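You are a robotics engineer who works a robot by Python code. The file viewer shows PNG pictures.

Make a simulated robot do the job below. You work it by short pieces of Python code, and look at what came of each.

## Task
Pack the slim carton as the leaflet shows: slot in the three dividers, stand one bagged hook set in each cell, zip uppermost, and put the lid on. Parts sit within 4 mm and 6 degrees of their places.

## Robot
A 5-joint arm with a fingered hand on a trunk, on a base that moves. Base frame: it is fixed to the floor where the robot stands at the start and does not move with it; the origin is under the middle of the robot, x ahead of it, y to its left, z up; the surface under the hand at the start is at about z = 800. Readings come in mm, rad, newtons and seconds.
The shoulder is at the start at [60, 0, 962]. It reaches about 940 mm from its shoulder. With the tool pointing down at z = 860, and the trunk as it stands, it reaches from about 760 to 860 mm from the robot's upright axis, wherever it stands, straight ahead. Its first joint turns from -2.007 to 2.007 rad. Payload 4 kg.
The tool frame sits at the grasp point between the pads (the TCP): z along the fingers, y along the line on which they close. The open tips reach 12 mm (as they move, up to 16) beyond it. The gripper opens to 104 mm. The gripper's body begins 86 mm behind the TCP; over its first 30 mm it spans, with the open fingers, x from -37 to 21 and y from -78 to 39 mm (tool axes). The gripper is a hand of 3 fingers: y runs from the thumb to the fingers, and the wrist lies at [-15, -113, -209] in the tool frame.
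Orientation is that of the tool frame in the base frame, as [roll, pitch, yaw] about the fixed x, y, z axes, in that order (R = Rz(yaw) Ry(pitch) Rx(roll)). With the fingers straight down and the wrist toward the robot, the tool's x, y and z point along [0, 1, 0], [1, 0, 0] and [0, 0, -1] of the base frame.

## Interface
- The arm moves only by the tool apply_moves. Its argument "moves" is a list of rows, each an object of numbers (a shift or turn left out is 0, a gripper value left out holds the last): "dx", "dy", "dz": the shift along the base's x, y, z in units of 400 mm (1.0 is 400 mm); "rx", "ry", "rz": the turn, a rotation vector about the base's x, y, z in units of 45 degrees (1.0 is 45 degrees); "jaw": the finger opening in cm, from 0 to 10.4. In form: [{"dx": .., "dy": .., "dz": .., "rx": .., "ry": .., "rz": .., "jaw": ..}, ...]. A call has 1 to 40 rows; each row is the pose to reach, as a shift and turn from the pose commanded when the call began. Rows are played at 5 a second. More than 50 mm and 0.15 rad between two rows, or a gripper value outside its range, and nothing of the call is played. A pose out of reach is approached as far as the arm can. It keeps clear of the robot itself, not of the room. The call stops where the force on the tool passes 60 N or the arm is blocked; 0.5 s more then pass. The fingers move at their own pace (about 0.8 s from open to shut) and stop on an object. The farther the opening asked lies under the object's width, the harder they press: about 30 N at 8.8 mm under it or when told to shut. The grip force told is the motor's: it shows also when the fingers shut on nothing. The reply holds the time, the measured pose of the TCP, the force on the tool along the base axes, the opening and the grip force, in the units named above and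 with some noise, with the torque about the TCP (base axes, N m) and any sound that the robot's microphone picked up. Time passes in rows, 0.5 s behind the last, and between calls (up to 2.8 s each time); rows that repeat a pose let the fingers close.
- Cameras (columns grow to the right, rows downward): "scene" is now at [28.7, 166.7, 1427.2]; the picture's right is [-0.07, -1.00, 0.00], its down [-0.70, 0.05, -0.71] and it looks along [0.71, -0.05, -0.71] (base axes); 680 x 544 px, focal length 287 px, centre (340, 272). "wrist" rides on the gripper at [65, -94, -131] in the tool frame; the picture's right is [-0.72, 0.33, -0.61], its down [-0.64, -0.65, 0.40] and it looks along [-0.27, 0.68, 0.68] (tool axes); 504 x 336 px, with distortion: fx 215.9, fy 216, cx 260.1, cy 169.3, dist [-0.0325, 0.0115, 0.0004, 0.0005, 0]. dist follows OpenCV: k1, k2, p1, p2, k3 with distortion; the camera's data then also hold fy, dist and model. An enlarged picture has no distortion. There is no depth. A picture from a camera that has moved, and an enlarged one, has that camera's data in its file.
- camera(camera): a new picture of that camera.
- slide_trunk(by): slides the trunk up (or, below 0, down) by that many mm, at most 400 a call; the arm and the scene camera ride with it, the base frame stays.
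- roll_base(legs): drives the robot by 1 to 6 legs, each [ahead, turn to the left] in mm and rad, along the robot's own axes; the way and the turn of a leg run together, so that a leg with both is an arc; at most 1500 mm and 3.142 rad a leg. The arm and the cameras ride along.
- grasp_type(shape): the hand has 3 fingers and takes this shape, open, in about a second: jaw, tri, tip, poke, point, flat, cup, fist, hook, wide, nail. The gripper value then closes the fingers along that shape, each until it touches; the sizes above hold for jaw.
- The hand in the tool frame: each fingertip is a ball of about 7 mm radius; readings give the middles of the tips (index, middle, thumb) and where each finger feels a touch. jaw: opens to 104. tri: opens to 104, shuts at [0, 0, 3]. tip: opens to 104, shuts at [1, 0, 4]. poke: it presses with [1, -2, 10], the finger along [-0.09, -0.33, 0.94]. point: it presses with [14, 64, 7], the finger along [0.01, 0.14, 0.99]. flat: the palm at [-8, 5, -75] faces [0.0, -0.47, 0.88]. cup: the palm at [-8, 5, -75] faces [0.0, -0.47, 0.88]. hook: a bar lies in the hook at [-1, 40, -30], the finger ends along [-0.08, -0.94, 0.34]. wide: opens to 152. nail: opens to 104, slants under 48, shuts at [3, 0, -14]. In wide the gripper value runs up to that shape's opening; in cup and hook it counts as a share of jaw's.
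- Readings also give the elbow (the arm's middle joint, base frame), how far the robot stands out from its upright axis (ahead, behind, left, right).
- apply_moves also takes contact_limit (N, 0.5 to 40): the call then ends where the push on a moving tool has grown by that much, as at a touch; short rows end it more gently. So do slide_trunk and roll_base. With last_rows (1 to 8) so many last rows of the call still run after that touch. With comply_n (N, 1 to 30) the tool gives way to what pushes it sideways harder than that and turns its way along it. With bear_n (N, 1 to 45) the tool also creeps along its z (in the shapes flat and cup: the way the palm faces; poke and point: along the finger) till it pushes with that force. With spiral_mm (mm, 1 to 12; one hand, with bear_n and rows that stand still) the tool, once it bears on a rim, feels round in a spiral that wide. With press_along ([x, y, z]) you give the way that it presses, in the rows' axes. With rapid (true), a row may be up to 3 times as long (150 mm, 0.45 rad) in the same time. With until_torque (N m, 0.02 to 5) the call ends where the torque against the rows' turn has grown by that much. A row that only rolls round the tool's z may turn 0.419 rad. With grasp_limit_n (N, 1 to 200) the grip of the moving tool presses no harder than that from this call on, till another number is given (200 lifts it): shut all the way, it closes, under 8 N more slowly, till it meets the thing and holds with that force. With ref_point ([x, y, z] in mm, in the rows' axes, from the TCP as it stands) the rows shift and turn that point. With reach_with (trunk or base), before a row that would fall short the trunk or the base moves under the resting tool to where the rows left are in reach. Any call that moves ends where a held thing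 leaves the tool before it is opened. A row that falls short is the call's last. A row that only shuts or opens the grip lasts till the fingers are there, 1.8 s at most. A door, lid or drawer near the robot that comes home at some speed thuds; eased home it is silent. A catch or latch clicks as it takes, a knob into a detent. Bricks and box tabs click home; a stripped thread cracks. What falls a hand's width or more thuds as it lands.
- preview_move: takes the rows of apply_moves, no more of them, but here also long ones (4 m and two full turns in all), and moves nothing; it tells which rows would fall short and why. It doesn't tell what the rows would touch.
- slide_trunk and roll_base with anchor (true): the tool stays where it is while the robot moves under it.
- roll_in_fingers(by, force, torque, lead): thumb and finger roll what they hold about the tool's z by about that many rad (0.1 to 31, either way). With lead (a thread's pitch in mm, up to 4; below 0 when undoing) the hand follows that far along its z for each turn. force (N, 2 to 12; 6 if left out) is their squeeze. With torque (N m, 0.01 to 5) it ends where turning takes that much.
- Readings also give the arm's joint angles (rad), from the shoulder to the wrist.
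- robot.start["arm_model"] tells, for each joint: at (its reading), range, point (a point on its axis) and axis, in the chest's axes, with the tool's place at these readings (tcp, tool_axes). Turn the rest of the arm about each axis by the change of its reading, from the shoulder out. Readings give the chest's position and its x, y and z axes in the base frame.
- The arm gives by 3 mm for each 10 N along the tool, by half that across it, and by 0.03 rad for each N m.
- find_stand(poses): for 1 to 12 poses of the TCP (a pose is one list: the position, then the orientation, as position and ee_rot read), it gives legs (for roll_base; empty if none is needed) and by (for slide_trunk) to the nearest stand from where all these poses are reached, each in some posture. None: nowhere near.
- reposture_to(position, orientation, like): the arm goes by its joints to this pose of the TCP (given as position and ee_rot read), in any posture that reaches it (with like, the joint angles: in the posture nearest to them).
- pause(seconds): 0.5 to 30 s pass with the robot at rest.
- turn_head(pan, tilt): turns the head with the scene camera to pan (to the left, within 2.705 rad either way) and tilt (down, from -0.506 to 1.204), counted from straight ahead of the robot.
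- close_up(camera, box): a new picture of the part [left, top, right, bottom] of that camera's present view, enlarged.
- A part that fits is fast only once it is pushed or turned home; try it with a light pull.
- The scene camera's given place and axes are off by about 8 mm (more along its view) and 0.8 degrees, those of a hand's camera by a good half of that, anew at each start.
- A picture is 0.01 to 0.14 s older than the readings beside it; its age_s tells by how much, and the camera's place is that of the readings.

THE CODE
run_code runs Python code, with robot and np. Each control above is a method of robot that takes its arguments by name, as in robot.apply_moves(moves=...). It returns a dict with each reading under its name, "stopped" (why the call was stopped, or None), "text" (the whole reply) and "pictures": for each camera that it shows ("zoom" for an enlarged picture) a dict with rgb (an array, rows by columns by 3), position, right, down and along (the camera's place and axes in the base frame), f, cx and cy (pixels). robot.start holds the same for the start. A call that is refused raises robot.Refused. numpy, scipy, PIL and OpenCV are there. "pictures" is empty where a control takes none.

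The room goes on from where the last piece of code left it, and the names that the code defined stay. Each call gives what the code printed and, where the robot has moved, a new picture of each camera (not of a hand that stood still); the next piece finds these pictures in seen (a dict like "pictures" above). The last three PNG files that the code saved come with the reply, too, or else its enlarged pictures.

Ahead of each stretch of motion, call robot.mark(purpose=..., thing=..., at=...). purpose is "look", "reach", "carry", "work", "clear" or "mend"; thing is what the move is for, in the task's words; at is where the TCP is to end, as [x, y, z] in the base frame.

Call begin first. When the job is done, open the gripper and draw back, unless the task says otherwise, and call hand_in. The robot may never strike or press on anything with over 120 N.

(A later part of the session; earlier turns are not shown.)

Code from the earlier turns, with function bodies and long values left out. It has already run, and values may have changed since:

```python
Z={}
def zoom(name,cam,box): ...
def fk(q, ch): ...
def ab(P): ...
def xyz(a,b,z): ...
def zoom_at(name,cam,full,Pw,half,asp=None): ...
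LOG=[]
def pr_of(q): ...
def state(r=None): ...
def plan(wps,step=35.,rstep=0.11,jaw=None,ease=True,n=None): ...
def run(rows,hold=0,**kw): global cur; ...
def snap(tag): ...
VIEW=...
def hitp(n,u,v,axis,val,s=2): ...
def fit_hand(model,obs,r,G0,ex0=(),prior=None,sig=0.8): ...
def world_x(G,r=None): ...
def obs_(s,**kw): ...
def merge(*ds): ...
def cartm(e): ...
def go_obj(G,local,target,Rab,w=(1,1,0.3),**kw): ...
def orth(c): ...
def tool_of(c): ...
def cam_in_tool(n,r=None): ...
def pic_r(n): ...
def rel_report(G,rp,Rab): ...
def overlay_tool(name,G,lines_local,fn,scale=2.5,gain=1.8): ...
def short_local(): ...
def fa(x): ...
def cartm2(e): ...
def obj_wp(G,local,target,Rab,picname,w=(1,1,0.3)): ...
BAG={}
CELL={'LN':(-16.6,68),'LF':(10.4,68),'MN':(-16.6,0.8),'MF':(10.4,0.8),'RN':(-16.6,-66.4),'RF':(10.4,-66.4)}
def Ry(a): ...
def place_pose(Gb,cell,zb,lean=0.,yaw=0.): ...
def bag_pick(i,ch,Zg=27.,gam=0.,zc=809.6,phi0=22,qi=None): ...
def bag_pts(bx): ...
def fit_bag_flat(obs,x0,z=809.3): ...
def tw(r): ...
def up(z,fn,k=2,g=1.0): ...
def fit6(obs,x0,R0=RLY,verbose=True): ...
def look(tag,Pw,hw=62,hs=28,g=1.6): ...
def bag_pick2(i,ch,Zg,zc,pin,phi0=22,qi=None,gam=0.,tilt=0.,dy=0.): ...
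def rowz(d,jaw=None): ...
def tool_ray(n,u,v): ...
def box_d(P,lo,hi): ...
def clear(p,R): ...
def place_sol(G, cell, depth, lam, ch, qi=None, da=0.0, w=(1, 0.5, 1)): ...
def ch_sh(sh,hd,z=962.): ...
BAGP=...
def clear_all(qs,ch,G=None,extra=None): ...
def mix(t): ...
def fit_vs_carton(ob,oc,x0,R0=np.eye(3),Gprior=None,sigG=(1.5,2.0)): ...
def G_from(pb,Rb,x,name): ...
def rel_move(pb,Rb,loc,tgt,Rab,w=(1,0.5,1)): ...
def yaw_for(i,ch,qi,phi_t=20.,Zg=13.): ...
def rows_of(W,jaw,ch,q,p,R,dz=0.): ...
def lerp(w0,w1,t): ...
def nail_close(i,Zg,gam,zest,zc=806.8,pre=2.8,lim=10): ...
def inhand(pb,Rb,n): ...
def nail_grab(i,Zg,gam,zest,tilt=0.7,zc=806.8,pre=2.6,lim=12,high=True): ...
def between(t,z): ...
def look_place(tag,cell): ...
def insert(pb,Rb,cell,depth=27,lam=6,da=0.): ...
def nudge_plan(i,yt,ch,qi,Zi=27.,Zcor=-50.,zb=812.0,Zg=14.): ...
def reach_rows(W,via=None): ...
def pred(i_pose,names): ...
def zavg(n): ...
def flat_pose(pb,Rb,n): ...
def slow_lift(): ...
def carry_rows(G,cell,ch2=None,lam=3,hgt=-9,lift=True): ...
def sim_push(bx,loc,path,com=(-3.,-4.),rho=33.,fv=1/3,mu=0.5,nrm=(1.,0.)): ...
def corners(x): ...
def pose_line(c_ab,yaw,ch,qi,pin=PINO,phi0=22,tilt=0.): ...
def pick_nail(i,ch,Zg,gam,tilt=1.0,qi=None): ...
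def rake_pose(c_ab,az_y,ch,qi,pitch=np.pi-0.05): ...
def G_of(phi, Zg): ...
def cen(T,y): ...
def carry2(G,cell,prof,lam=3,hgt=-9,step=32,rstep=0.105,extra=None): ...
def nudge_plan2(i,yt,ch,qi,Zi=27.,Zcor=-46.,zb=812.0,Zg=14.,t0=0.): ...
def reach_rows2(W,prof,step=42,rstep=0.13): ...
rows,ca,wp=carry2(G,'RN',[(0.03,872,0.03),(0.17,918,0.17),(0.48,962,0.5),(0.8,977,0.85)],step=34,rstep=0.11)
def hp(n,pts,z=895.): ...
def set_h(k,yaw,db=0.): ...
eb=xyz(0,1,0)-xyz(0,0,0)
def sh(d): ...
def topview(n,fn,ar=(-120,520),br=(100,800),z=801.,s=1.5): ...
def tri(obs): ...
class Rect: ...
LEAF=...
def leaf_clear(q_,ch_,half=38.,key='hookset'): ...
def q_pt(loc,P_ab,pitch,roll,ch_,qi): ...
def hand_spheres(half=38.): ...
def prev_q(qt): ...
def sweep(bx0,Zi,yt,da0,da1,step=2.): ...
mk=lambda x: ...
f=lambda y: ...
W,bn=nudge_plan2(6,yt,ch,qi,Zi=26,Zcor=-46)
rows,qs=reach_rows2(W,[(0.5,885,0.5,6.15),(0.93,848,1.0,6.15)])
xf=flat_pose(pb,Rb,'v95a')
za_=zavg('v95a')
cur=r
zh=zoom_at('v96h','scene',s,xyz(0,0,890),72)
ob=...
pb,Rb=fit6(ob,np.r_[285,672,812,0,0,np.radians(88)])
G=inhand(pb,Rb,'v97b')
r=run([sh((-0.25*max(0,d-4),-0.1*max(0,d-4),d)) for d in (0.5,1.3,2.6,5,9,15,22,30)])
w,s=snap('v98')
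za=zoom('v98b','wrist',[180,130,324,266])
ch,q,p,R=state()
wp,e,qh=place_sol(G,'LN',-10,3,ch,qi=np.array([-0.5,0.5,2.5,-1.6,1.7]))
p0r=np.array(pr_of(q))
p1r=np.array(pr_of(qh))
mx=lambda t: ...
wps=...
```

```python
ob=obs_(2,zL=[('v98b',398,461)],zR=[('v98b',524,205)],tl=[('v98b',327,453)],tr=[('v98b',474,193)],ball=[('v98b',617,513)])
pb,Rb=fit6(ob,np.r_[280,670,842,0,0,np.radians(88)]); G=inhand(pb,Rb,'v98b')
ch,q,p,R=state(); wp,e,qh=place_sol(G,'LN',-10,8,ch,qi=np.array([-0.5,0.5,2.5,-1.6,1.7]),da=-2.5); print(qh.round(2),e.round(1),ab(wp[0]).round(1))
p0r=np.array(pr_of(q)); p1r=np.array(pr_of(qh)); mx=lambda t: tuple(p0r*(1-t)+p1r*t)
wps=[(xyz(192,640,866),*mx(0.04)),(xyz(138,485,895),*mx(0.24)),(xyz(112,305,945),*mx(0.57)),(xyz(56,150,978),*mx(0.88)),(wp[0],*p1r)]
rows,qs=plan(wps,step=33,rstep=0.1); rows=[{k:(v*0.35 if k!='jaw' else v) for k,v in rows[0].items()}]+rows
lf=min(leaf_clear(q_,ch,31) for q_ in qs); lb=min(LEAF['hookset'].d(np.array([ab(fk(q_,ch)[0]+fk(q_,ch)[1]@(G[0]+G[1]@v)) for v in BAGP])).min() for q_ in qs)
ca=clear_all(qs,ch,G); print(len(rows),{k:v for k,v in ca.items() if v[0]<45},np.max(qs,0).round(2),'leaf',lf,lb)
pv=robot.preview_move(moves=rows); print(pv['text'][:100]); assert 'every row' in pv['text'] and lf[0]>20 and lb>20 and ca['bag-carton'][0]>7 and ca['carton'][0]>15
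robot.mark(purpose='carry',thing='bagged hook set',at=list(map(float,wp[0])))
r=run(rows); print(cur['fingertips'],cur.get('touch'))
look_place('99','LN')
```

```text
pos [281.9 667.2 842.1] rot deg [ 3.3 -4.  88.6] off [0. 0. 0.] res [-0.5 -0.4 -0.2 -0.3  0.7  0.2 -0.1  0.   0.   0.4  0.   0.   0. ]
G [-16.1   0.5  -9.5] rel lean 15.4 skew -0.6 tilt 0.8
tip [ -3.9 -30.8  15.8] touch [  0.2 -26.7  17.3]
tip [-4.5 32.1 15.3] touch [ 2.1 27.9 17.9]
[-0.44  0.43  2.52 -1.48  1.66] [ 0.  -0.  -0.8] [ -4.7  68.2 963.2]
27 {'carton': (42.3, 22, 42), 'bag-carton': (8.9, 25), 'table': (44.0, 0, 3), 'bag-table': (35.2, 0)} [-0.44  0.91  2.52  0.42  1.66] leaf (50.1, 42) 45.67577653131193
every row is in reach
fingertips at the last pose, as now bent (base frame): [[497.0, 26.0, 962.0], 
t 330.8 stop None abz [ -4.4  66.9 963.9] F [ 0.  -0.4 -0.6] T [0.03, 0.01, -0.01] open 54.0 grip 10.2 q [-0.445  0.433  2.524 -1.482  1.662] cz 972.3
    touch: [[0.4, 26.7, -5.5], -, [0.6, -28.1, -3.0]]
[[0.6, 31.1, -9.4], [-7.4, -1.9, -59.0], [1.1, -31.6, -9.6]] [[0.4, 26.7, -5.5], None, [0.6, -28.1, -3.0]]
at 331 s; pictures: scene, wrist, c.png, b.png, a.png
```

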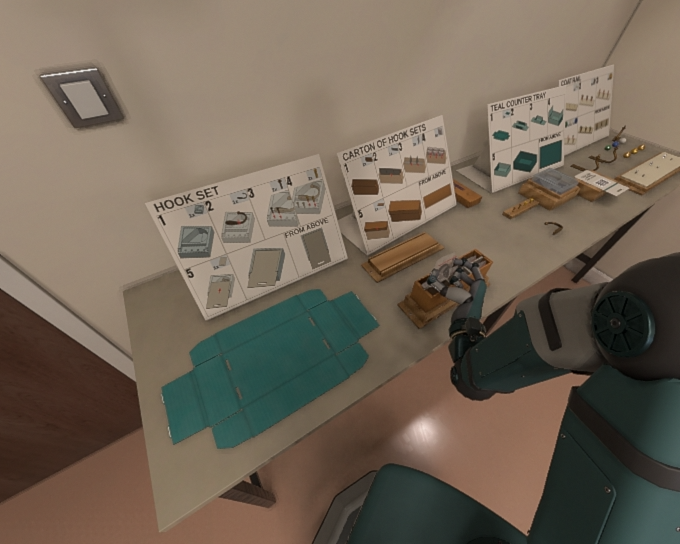

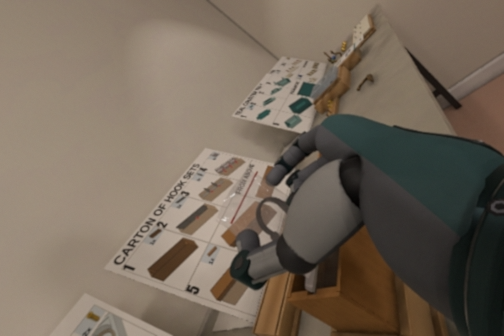

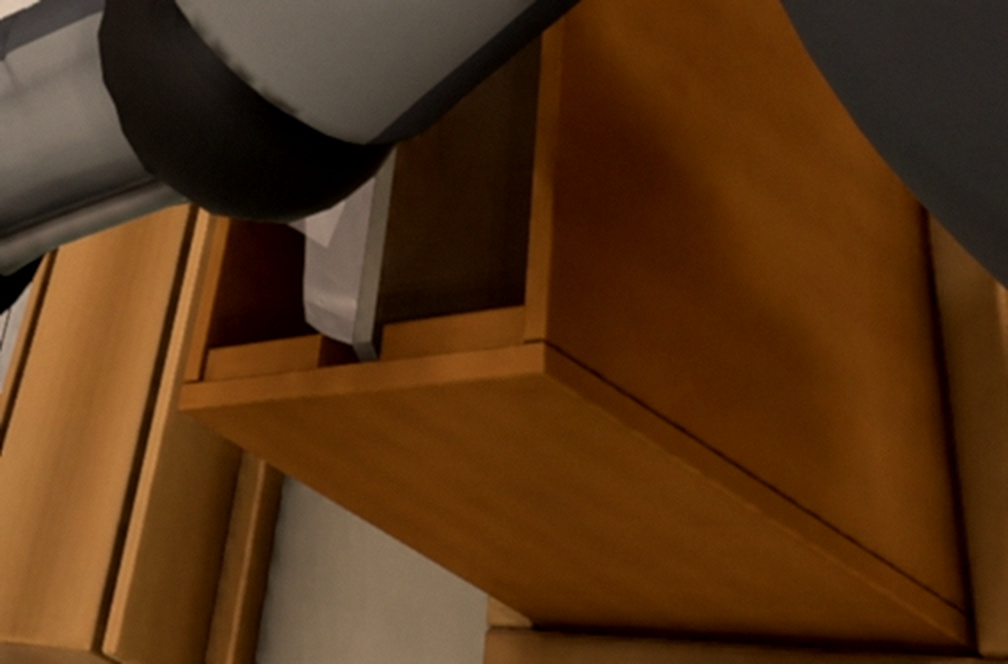

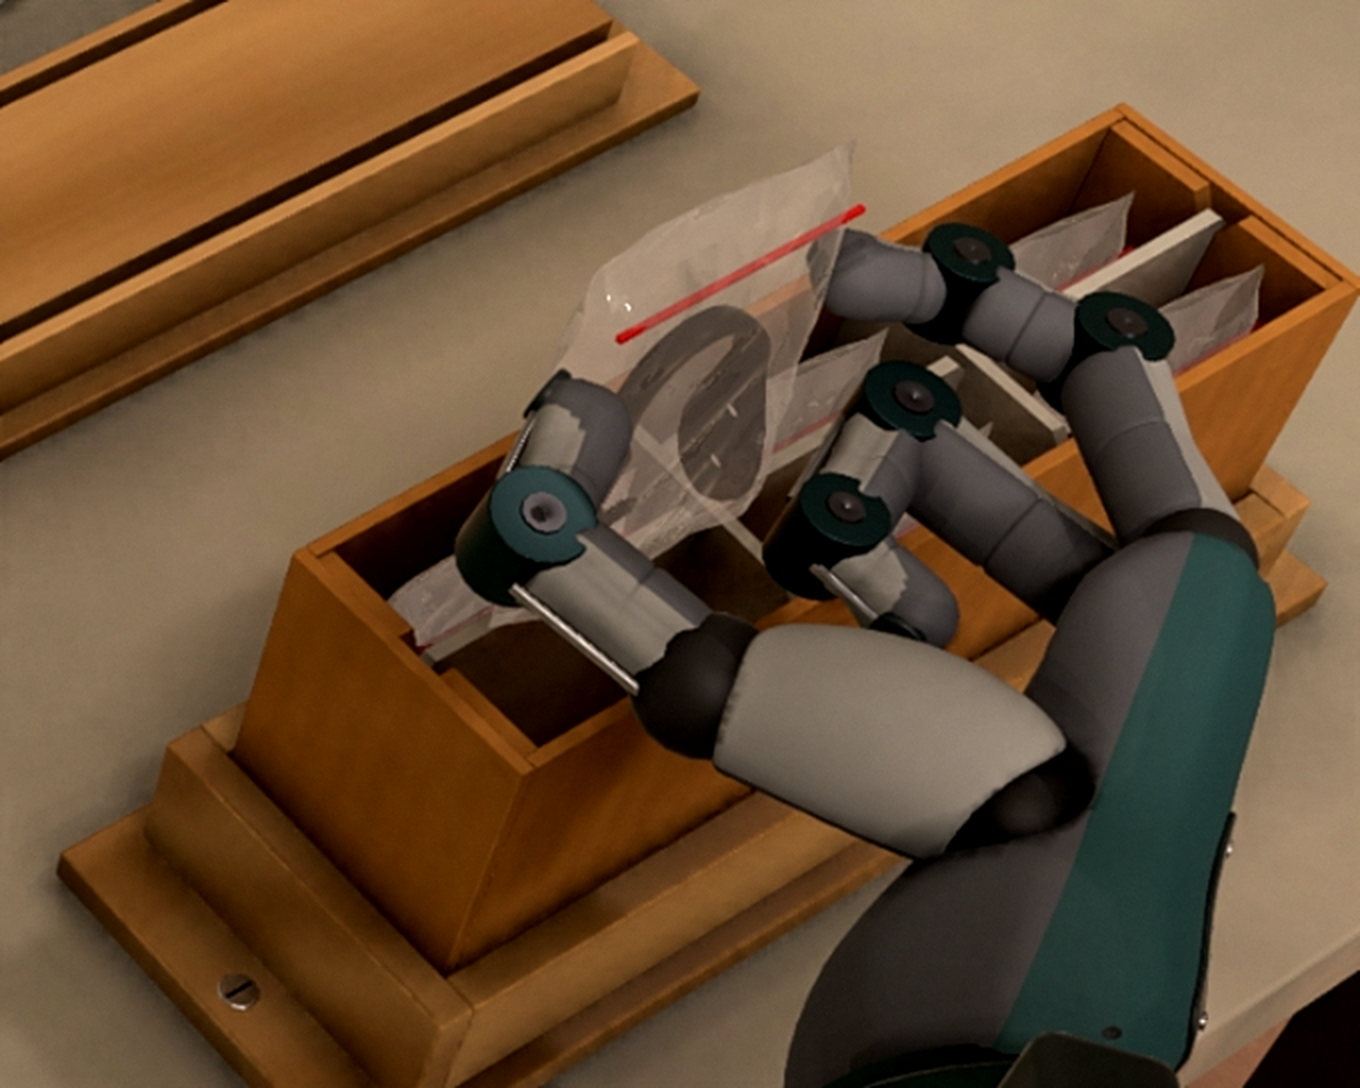

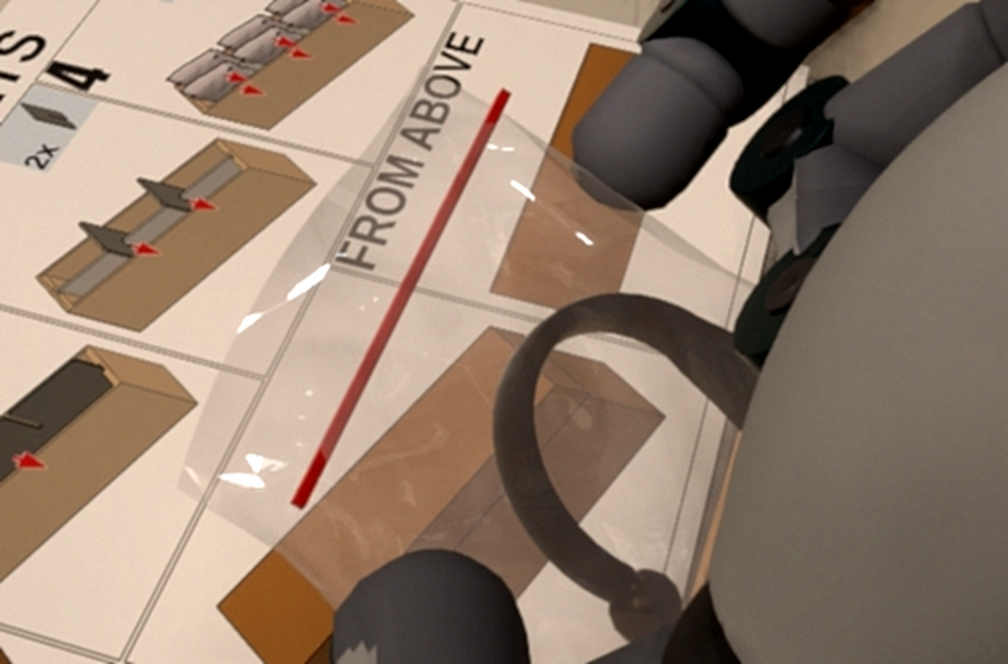

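```python
ob=obs_(2,zL=[('v99b',298,507),('v99h',617,341)],zR=[('v99b',506,91),('v99h',864,208)],tl=[('v99b',178,483),('v99h',597,272)],tr=[('v99b',425,68),('v99h',856,141)],ball=[('v99b',645,605)],bl=[('v99a',327,248)])
oc=obs_(2,fL=[('v99a',179,410),('v99h',296,552)],nL=[('v99a',544,375),('v99h',524,774)],fR=[('v99h',1121,102)])
pb,Rb,x=fit_vs_carton(ob,oc,np.r_[-15,68,946,0,0.05,0],Gprior=G,sigG=(2,4))
G=inhand(pb+x[6:9],Rb,'v99b')
c=CELL['LN']
wpa,Gc=rel_move(pb,Rb,[0,0,-40.5],[c[0]-0.3,c[1],899.],Ry(np.radians(4)))
wp,Gc=rel_move(pb,Rb,[0,0,-40.5+30],[c[0]+0.5,c[1],896.5],Ry(np.radians(5)))
n='v96h'
cs=np.array([hitp(n,u,v,2,896.5) for u,v in [(310,638),(469,796),(884,327),(1053,454)]]); print('corners',cs.round(1).tolist()); o_=cs.mean(0)-[-3.3,0.8,896.5]; print('off',o_.round(1))
for nm,pts in dict(h1=[(534,547),(541,543),(651,663),(659,659)],h2=[(714,449),(722,445),(837,557),(845,553)],long=[(400,707),(947,402)]).items():
    P_=np.array([hitp(n,u,v,2,895.)-o_ for u,v in pts]); print(nm,P_[:,:2].round(1).tolist(), np.degrees(np.arctan2(*(P_[:2].mean(0)-P_[2:].mean(0))[[1,0]])).round(1) if len(P_)==4 else '')
for nm,pt in dict(B1=(546,583),B2=(721,484),B3=(893,388),B4=(793,550),B5=(983,440)).items(): print(nm,(hitp(n,*pt,2,891.5)-o_+[0,29.6,0]).round(1))
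print('inner end', hitp('v99a',524,306,2,896.5).round(1),hitp('v99a',383,325,2,896.5).round(1),hitp('v99a',544,375,2,896.5).round(1))
```

```text
pos [-10.8  66.6 946.4] rot deg [ 1.2  4.1 -0.1] offw [ 0.   1.6 -1.3] offs [ 0.4 -0.2 -1.1] 
res [-1.3 -1.7  1.1 -1.9  1.3 -0.4  0.3  0.2  0.7  1.9 -0.3  2.  -0.2 -0.7 -0.5 -1.7  0.2  1.6 -0.  -0.3 -0.7 -0.6 -0.6  0.4  0.  -0.2  0.1  0.4 -0.1  0.6  0.
  0.9 -0.7  0.2 -0.1 -0.6  0.   0.2 -0.   0.3 -1.   0.2]
bottom seam centre [ -9.9  67.4 905.7] shoulder centre [-12.8  67.2 918.5]
G [-16.1   0.1  -9.4] rel lean 11.5 skew 0.4 tilt 0.1
tip [ -3.3 -30.9  16.6] touch [  0.6 -26.5  17.1]
tip [-3.6 31.8 16.6] touch [ 2.9 28.3 17.5]
shift [-3.3  1.7 -7. ] q [-0.44  0.47  2.53 -1.53  1.65] err [ 0.  -0.  -0.3] {'carton': (37.8, 8), 'holder': (110.7, 56), 'table': (89.7, 56), 'rack': (191.2, 3), 'board': (479.6, 2), 'screws': (495.2, 2), 'lid': (467.9, 1), 'fence': (96.4, 36), 'rackplate': (199.8, 3)}
shift [ -4.1   1.7 -39.6] q [-0.44  0.58  2.51 -1.61  1.64] err [ 0.  -0.1 -0.4] {'carton': (7.0, 8), 'holder': (84.6, 36), 'table': (63.8, 56), 'rack': (172.5, 3), 'board': (472.0, 2), 'screws': (489.3, 2), 'lid': (460.7, 1), 'fence': (70.3, 14), 'rackplate': (178.5, 3)}
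corners [[25.3, 106.4, 896.5], [-32.1, 107.3, 896.5], [25.0, -104.3, 896.5], [-32.2, -103.8, 896.5]]
off [-0.2  0.6  0. ]
h1 [[18.5, 34.9], [18.5, 32.4], [-25.3, 38.1], [-25.5, 35.5]] -4.1
h2 [[18.2, -31.0], [18.1, -33.9], [-25.8, -28.7], [-26.0, -31.5]] -3.1
long [[-2.2, 100.8], [-3.2, -97.8]] 
B1 [  9.5  67.9 891.5]
B2 [  9.9   3.3 891.5]
B3 [ 10.  -63.9 891.5]
B4 [-16.6   5.3 891.5]
B5 [-16.4 -68.7 891.5]
inner end [-29.9 102.1 896.5] [-10.4 102.1 896.5] [-32.8 108.6 896.5]
at 331 s; pictures: none, as the robot has not moved
```

```python
ch,q,p,R=state()
wpa,Gc=rel_move(pb,Rb,[0,0,-40.5],[c[0]-0.3,68.6,899.],Ry(np.radians(4)))
wp,Gc=rel_move(pb,Rb,[0,0,-40.5+30],[c[0]+0.5,68.6,896.5],Ry(np.radians(5)))
WP6=wp
W=[wpa]+[lerp(wpa,wp,t) for t in (0.25,0.5,0.75,1.0)]+[(wp[0]-eb*d,*wp[1:]) for d in (1.8,3.4,4.6)]
rows=rows_of(W,None,ch,q,p,R); pv=robot.preview_move(moves=rows); print(pv['text'][:100]); assert 'every row' in pv['text']
robot.mark(purpose='carry',thing='bagged hook set',at=list(map(float,wp[0])))
r=run(rows,contact_limit=2.5); print(cur['fingertips'],cur.get('touch'))
w,s=snap('v100'); VIEW['v100s']='100s'; VIEW['v100w']='100w'
zh=zoom_at('v100h','scene',s,xyz(-3,25,900),30); up(zh,'/tmp/b.png',2,1.7); VIEW['v100h']='100s'
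zb=zoom('v100b','wrist',[195,160,319,243]); up(zb,'/tmp/a.png',2,1.6); VIEW['v100b']='100w'
```

```text
shift [-3.3  2.3 -7. ] q [-0.44  0.47  2.53 -1.53  1.65] err [ 0.  -0.  -0.2] {'carton': (37.8, 8), 'holder': (110.7, 56), 'table': (89.7, 56), 'rack': (191.2, 3), 'board': (480.1, 2), 'screws': (495.7, 2), 'lid': (468.3, 1), 'fence': (96.5, 36), 'rackplate': (199.8, 3)}
shift [ -4.1   2.3 -39.6] q [-0.44  0.58  2.51 -1.61  1.64] err [ 0.  -0.1 -0.4] {'carton': (7.0, 8), 'holder': (84.6, 36), 'table': (63.9, 56), 'rack': (172.5, 3), 'board': (472.5, 2), 'screws': (489.8, 2), 'lid': (461.2, 1), 'fence': (70.3, 14), 'rackplate': (178.5, 3)}
every row is in reach
fingertips at the last pose, as now bent (base frame): [[493.0, 23.0, 923.0], 
t 333.5 stop None abz [ -8.9  65.5 923.5] F [ 1.2 -0.5  0. ] T [-0.03, 0.03, -0.02] open 54.0 grip 10.2 q [-0.435  0.581  2.503 -1.613  1.637] cz 972.3
    touch: [[-1.2, 26.2, -4.5], -, [0.5, -27.8, -3.0]]
[[0.6, 31.1, -9.4], [-7.4, -1.9, -59.0], [1.1, -31.6, -9.6]] [[-1.2, 26.2, -4.5], None, [0.5, -27.8, -3.0]]
at 334 s; pictures: scene, wrist, b.png, a.png
```

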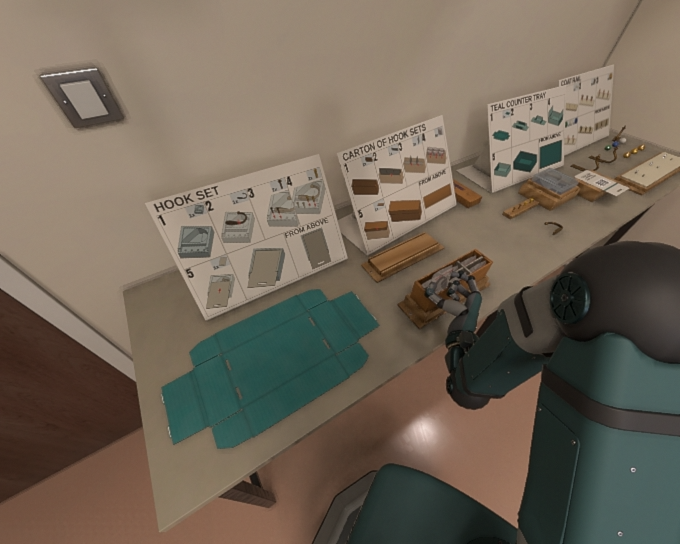

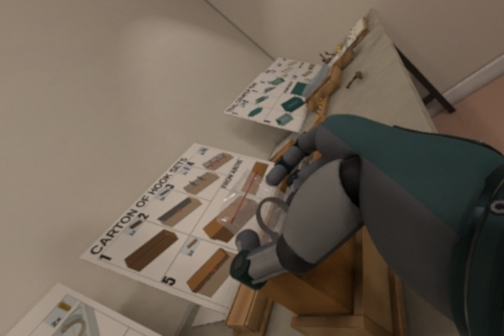

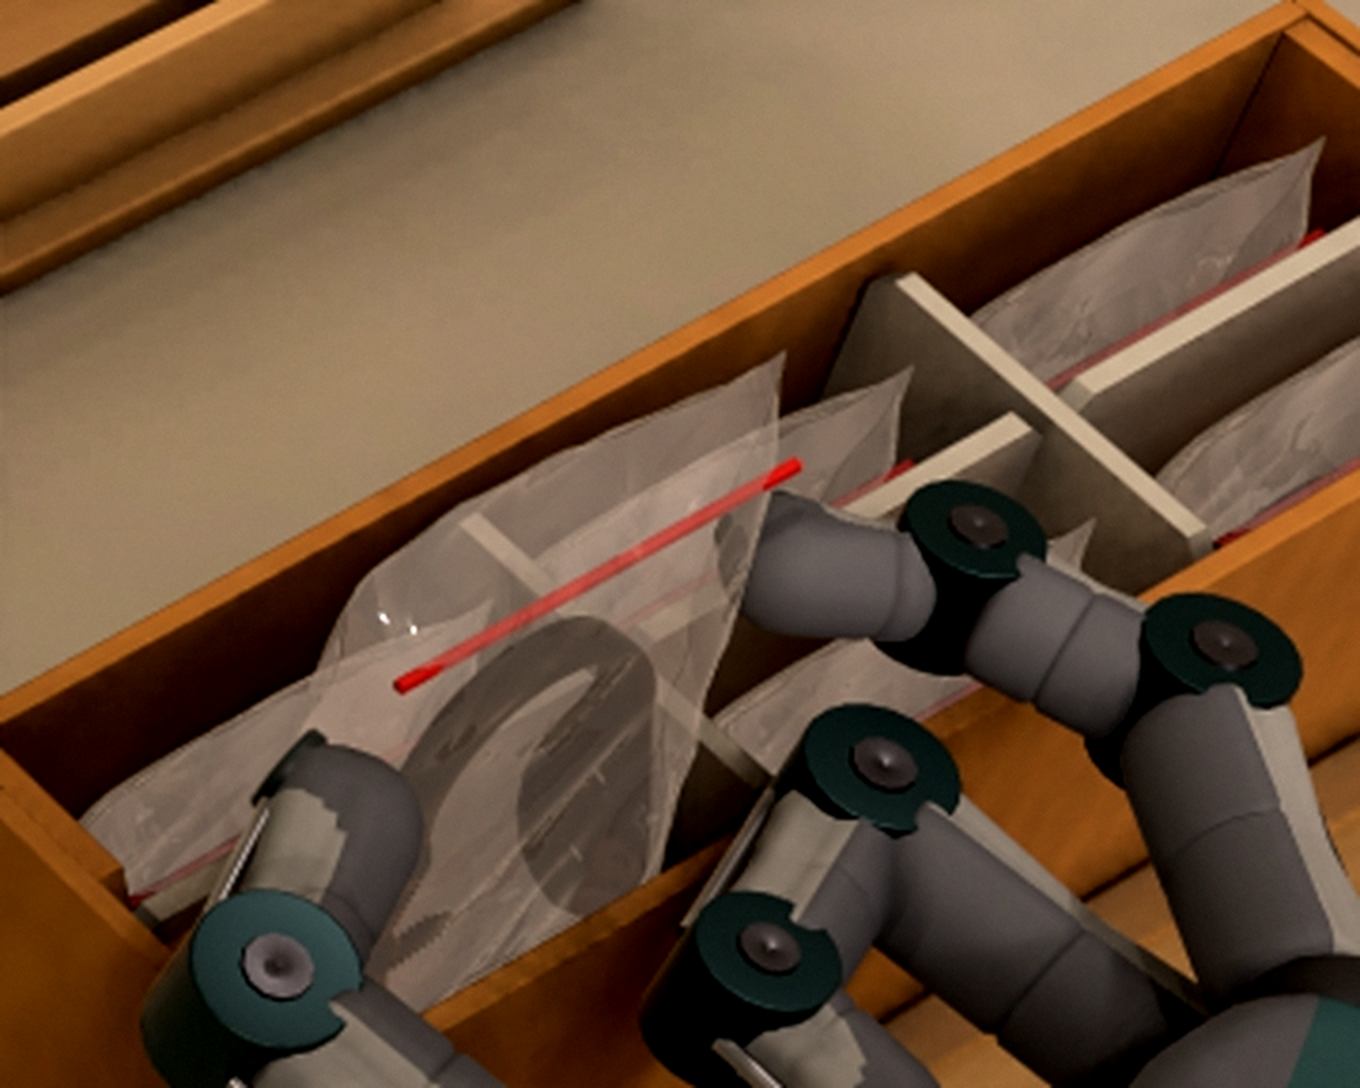

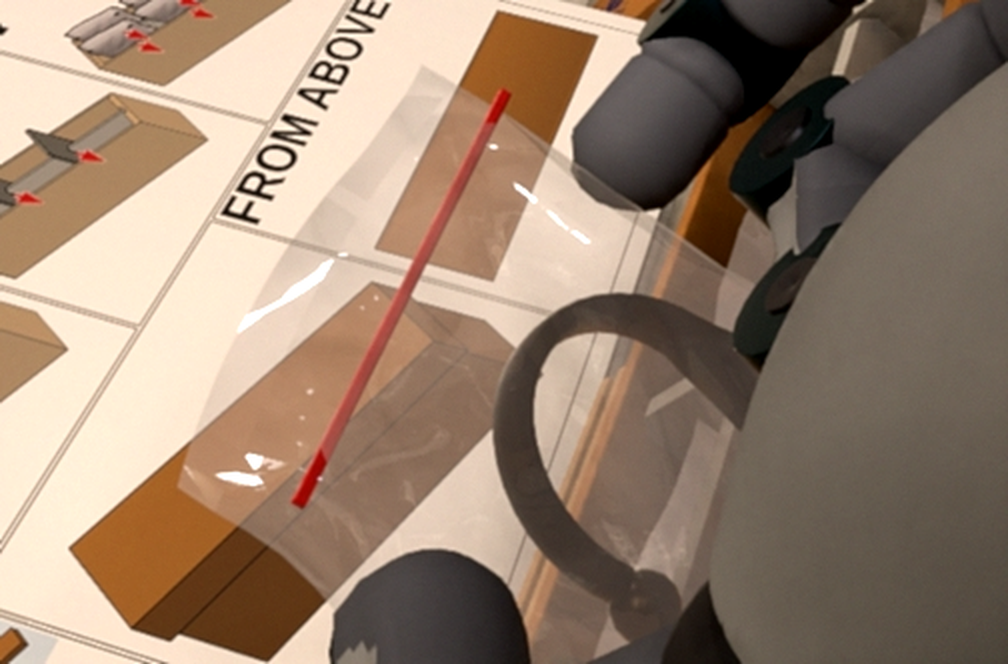

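```python
n='v100h'
h2=np.array([hitp(n,u,v,2,895.) for u,v in [(895,282),(914,271),(1188,541),(1206,530)]]); print('h2',h2[:,:2].round(1).tolist())
o2=h2.mean(0)-np.array([-3.88,-31.28,895]); print(o2.round(1))
h1=np.array([hitp(n,u,v,2,895.)-o2 for u,v in [(459,522),(477,511),(748,786),(766,775)]]); print('h1',h1[:,:2].round(1).tolist(),np.degrees(np.arctan2(*(h1[:2].mean(0)-h1[2:].mean(0))[[1,0]])).round(1))
for nm,pt in dict(B1=(494,600),B2=(914,366),B3=(1325,138),B4=(1094,520)).items(): print(nm,(hitp(n,*pt,2,891.5)-o2+[0,29.6,0]).round(1))
```

```text
h2 [[18.0, -30.2], [18.1, -33.3], [-25.9, -27.8], [-25.9, -30.6]]
[-0.   0.8  0. ]
h1 [[18.0, 35.8], [18.1, 33.0], [-24.8, 36.7], [-24.8, 34.1]] -1.4
B1 [  9.6  67.3 891.5]
B2 [  9.6   3.1 891.5]
B3 [  9.5 -63.6 891.5]
B4 [-16.8   3.9 891.5]
at 334 s; pictures: none, as the robot has not moved
```

```python
robot.mark(purpose='carry',thing='bagged hook set',at=list(map(float,WP6[0])))
r=run([sh((0,-0.55,0)),sh((0,-0.55,0)),sh((0,1.8,-0.5)),sh((-0.3,4.3,-1.0))],contact_limit=2.5); print(cur['fingertips'],cur.get('touch'))
robot.mark(purpose='clear',thing='bagged hook set',at=list(map(float,cur['position'])))
r=run([{'jaw':5.8},{'jaw':6.6},{'jaw':6.6}],grasp_limit_n=10); print(r.get('sound'),[l for l in r['text'].split('\n') if 'sound' in l or 'thud' in l])
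w,s=snap('v101'); VIEW['v101s']='101s'; VIEW['v101w']='101w'
zh=zoom_at('v101h','scene',s,xyz(-3,25,900),30); up(zh,'/tmp/b.png',2,1.7); VIEW['v101h']='101s'
```

```text
t 335.2 stop None abz [ -9.9  68.3 923.4] F [ 0.3  0.  -0.6] T [-0.01, 0.0, -0.01] open 54.0 grip 10.0 q [-0.44   0.586  2.51  -1.623  1.635] cz 972.3
    touch: [[0.0, 27.0, -5.5], -, [2.0, -28.1, -2.5]]
[[0.6, 31.1, -9.4], [-7.4, -1.9, -59.0], [1.1, -31.6, -9.6]] [[0.0, 27.0, -5.5], None, [2.0, -28.1, -2.5]]
t 336.6 stop None abz [ -9.9  68.3 923.5] F [0.2 0.2 0.2] T [0.03, 0.0, 0.03] open 65.3 grip 0.1 q [-0.44   0.585  2.51  -1.623  1.637] cz 972.3
    mean force: [-0.05, -0.26, 0.0]
None []
at 337 s; pictures: scene, wrist, b.png
```

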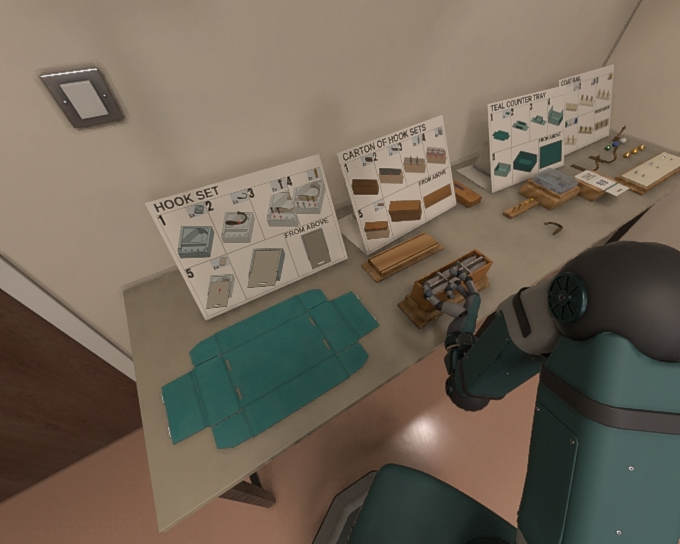

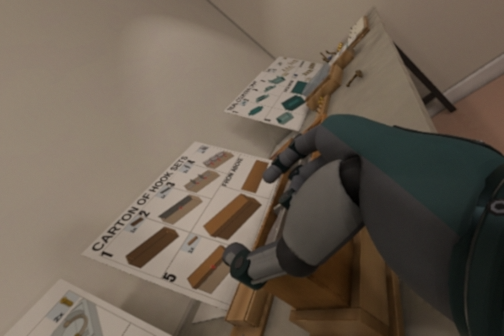

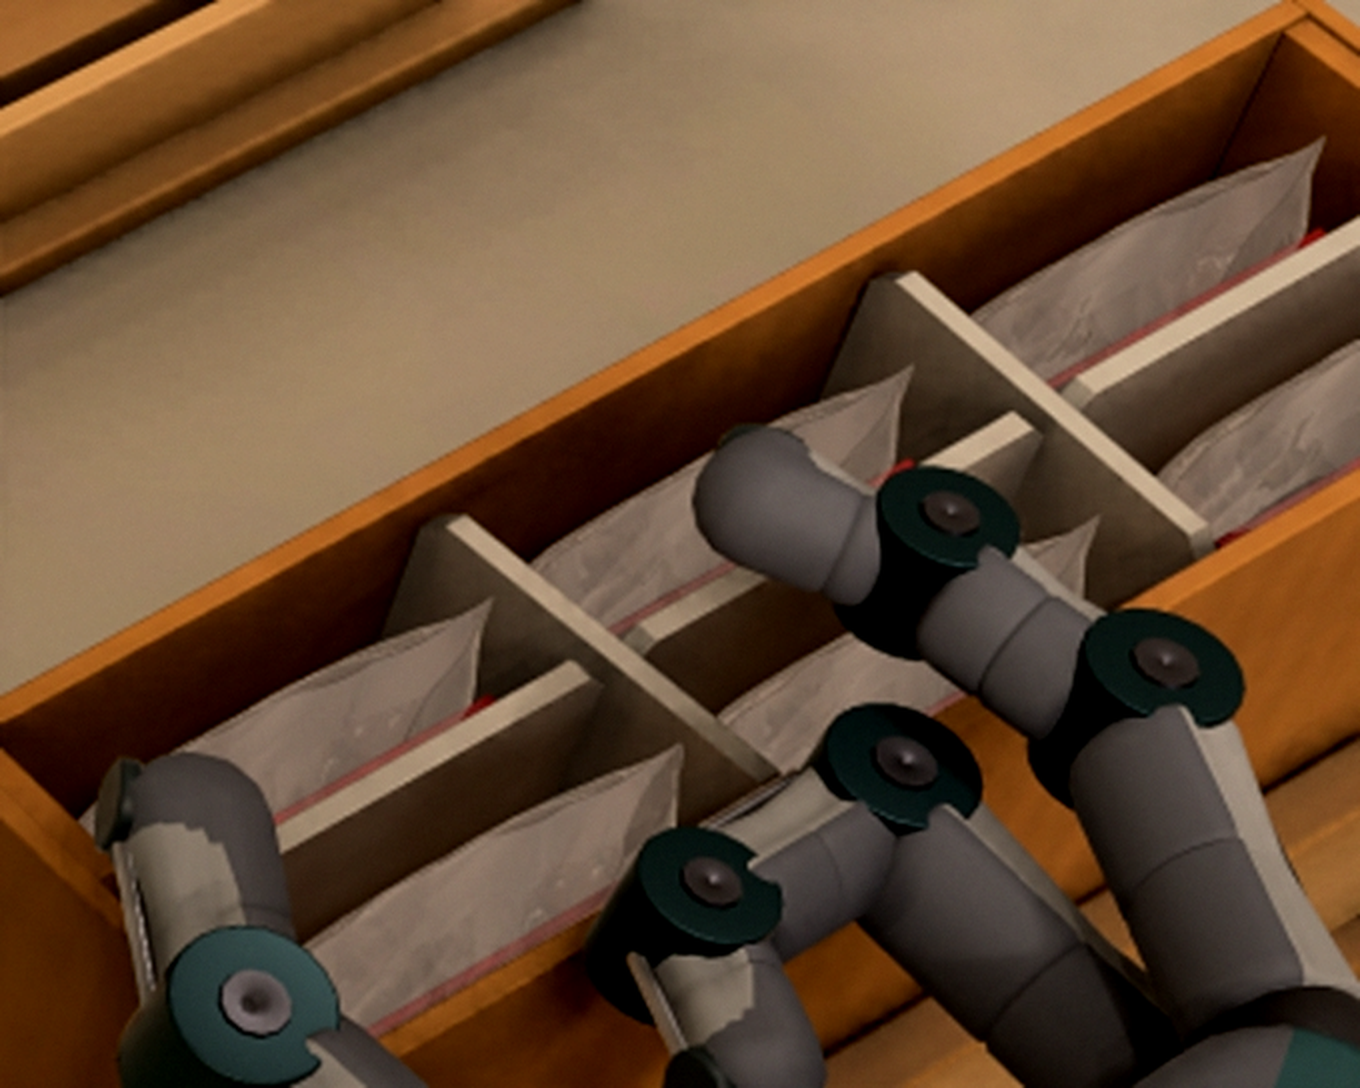

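```python
n='v101h'
h1=np.array([hitp(n,u,v,2,895.)-o2 for u,v in [(446,526),(466,514),(762,781),(779,770)]]); print('h1',h1[:,:2].round(1).tolist(),np.degrees(np.arctan2(*(h1[:2].mean(0)-h1[2:].mean(0))[[1,0]])).round(1))
for nm,pt in dict(B1=(494,599),B2=(914,365),B3=(1325,137),B4=(1099,515),B6=(683,745)).items(): print(nm,(hitp(n,*pt,2,891.5)-o2+[0,29.6,0]).round(1))
VIEW['v86b']='86w'
print('nLt',tri([('v87b',398,157),('v86b',447,46),('v84g',101,328),('v83g',108,323)]))
print('nLb',tri([('v87b',366,229),('v86b',407,138),('v84g',122,503),('v83g',122,503)]))
print('nRt',tri([('v87b',595,60),('v84g',406,12),('v83g',399,20)]))
print('nRb',tri([('v87b',555,130),('v86b',612,43),('v84g',418,188),('v83g',405,198)]))
print('far right top',hitp('v87l',330,12,2,826).round(1),'near right top',hitp('v87l',857,556,2,826).round(1),'near left top',hitp('v87l',648,660,2,826).round(1))
print([k for k in Z if 'lid' in k or 'leaf' in k])
up(Z['leaf4'],'/tmp/a.png',2,1.3) if 'leaf4' in Z else None
zl=zoom_at('v101l','scene',s,xyz(290,20,880),40); up(zl,'/tmp/b.png',2,1.3)
zl=zoom_at('v101m','scene',s,xyz(300,-160,880),45); up(zl,'/tmp/c.png',2,1.3)
```

```text
h1 [[18.4, 37.4], [18.5, 34.3], [-25.0, 35.0], [-24.9, 32.4]] 2.8
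B1 [  9.8  67.2 891.5]
B2 [  9.8   3.  891.5]
B3 [  9.7 -63.7 891.5]
B4 [-16.6   2.9 891.5]
B6 [-15.6  65.  891.5]
nLt (array([ 230.846, -350.528,  827.705]), [[-4.4, 2.0], [-2.0, -5.0], [6.7, -1.2], [4.8, 0.3]])
nLb (array([ 231.853, -351.759,  799.677]), [[-3.5, 1.9], [-2.6, -4.0], [6.7, -0.7], [4.6, -1.0]])
nRt (array([ 229.483, -410.9  ,  829.934]), [[-0.7, 1.0], [0.2, 0.3], [0.2, -2.8]])
nRb (array([ 228.077, -408.759,  805.52 ]), [[-1.0, 3.5], [-1.4, -3.8], [1.6, 0.5], [2.7, -2.7]])
far right top [ 452.4 -418.4  826. ] near right top [ 231.7 -416.   826. ] near left top [ 231.6 -352.6  826. ]
['s_lid', 'leaf', 'leaf4']
at 337 s; pictures: a.png, b.png, c.png
```

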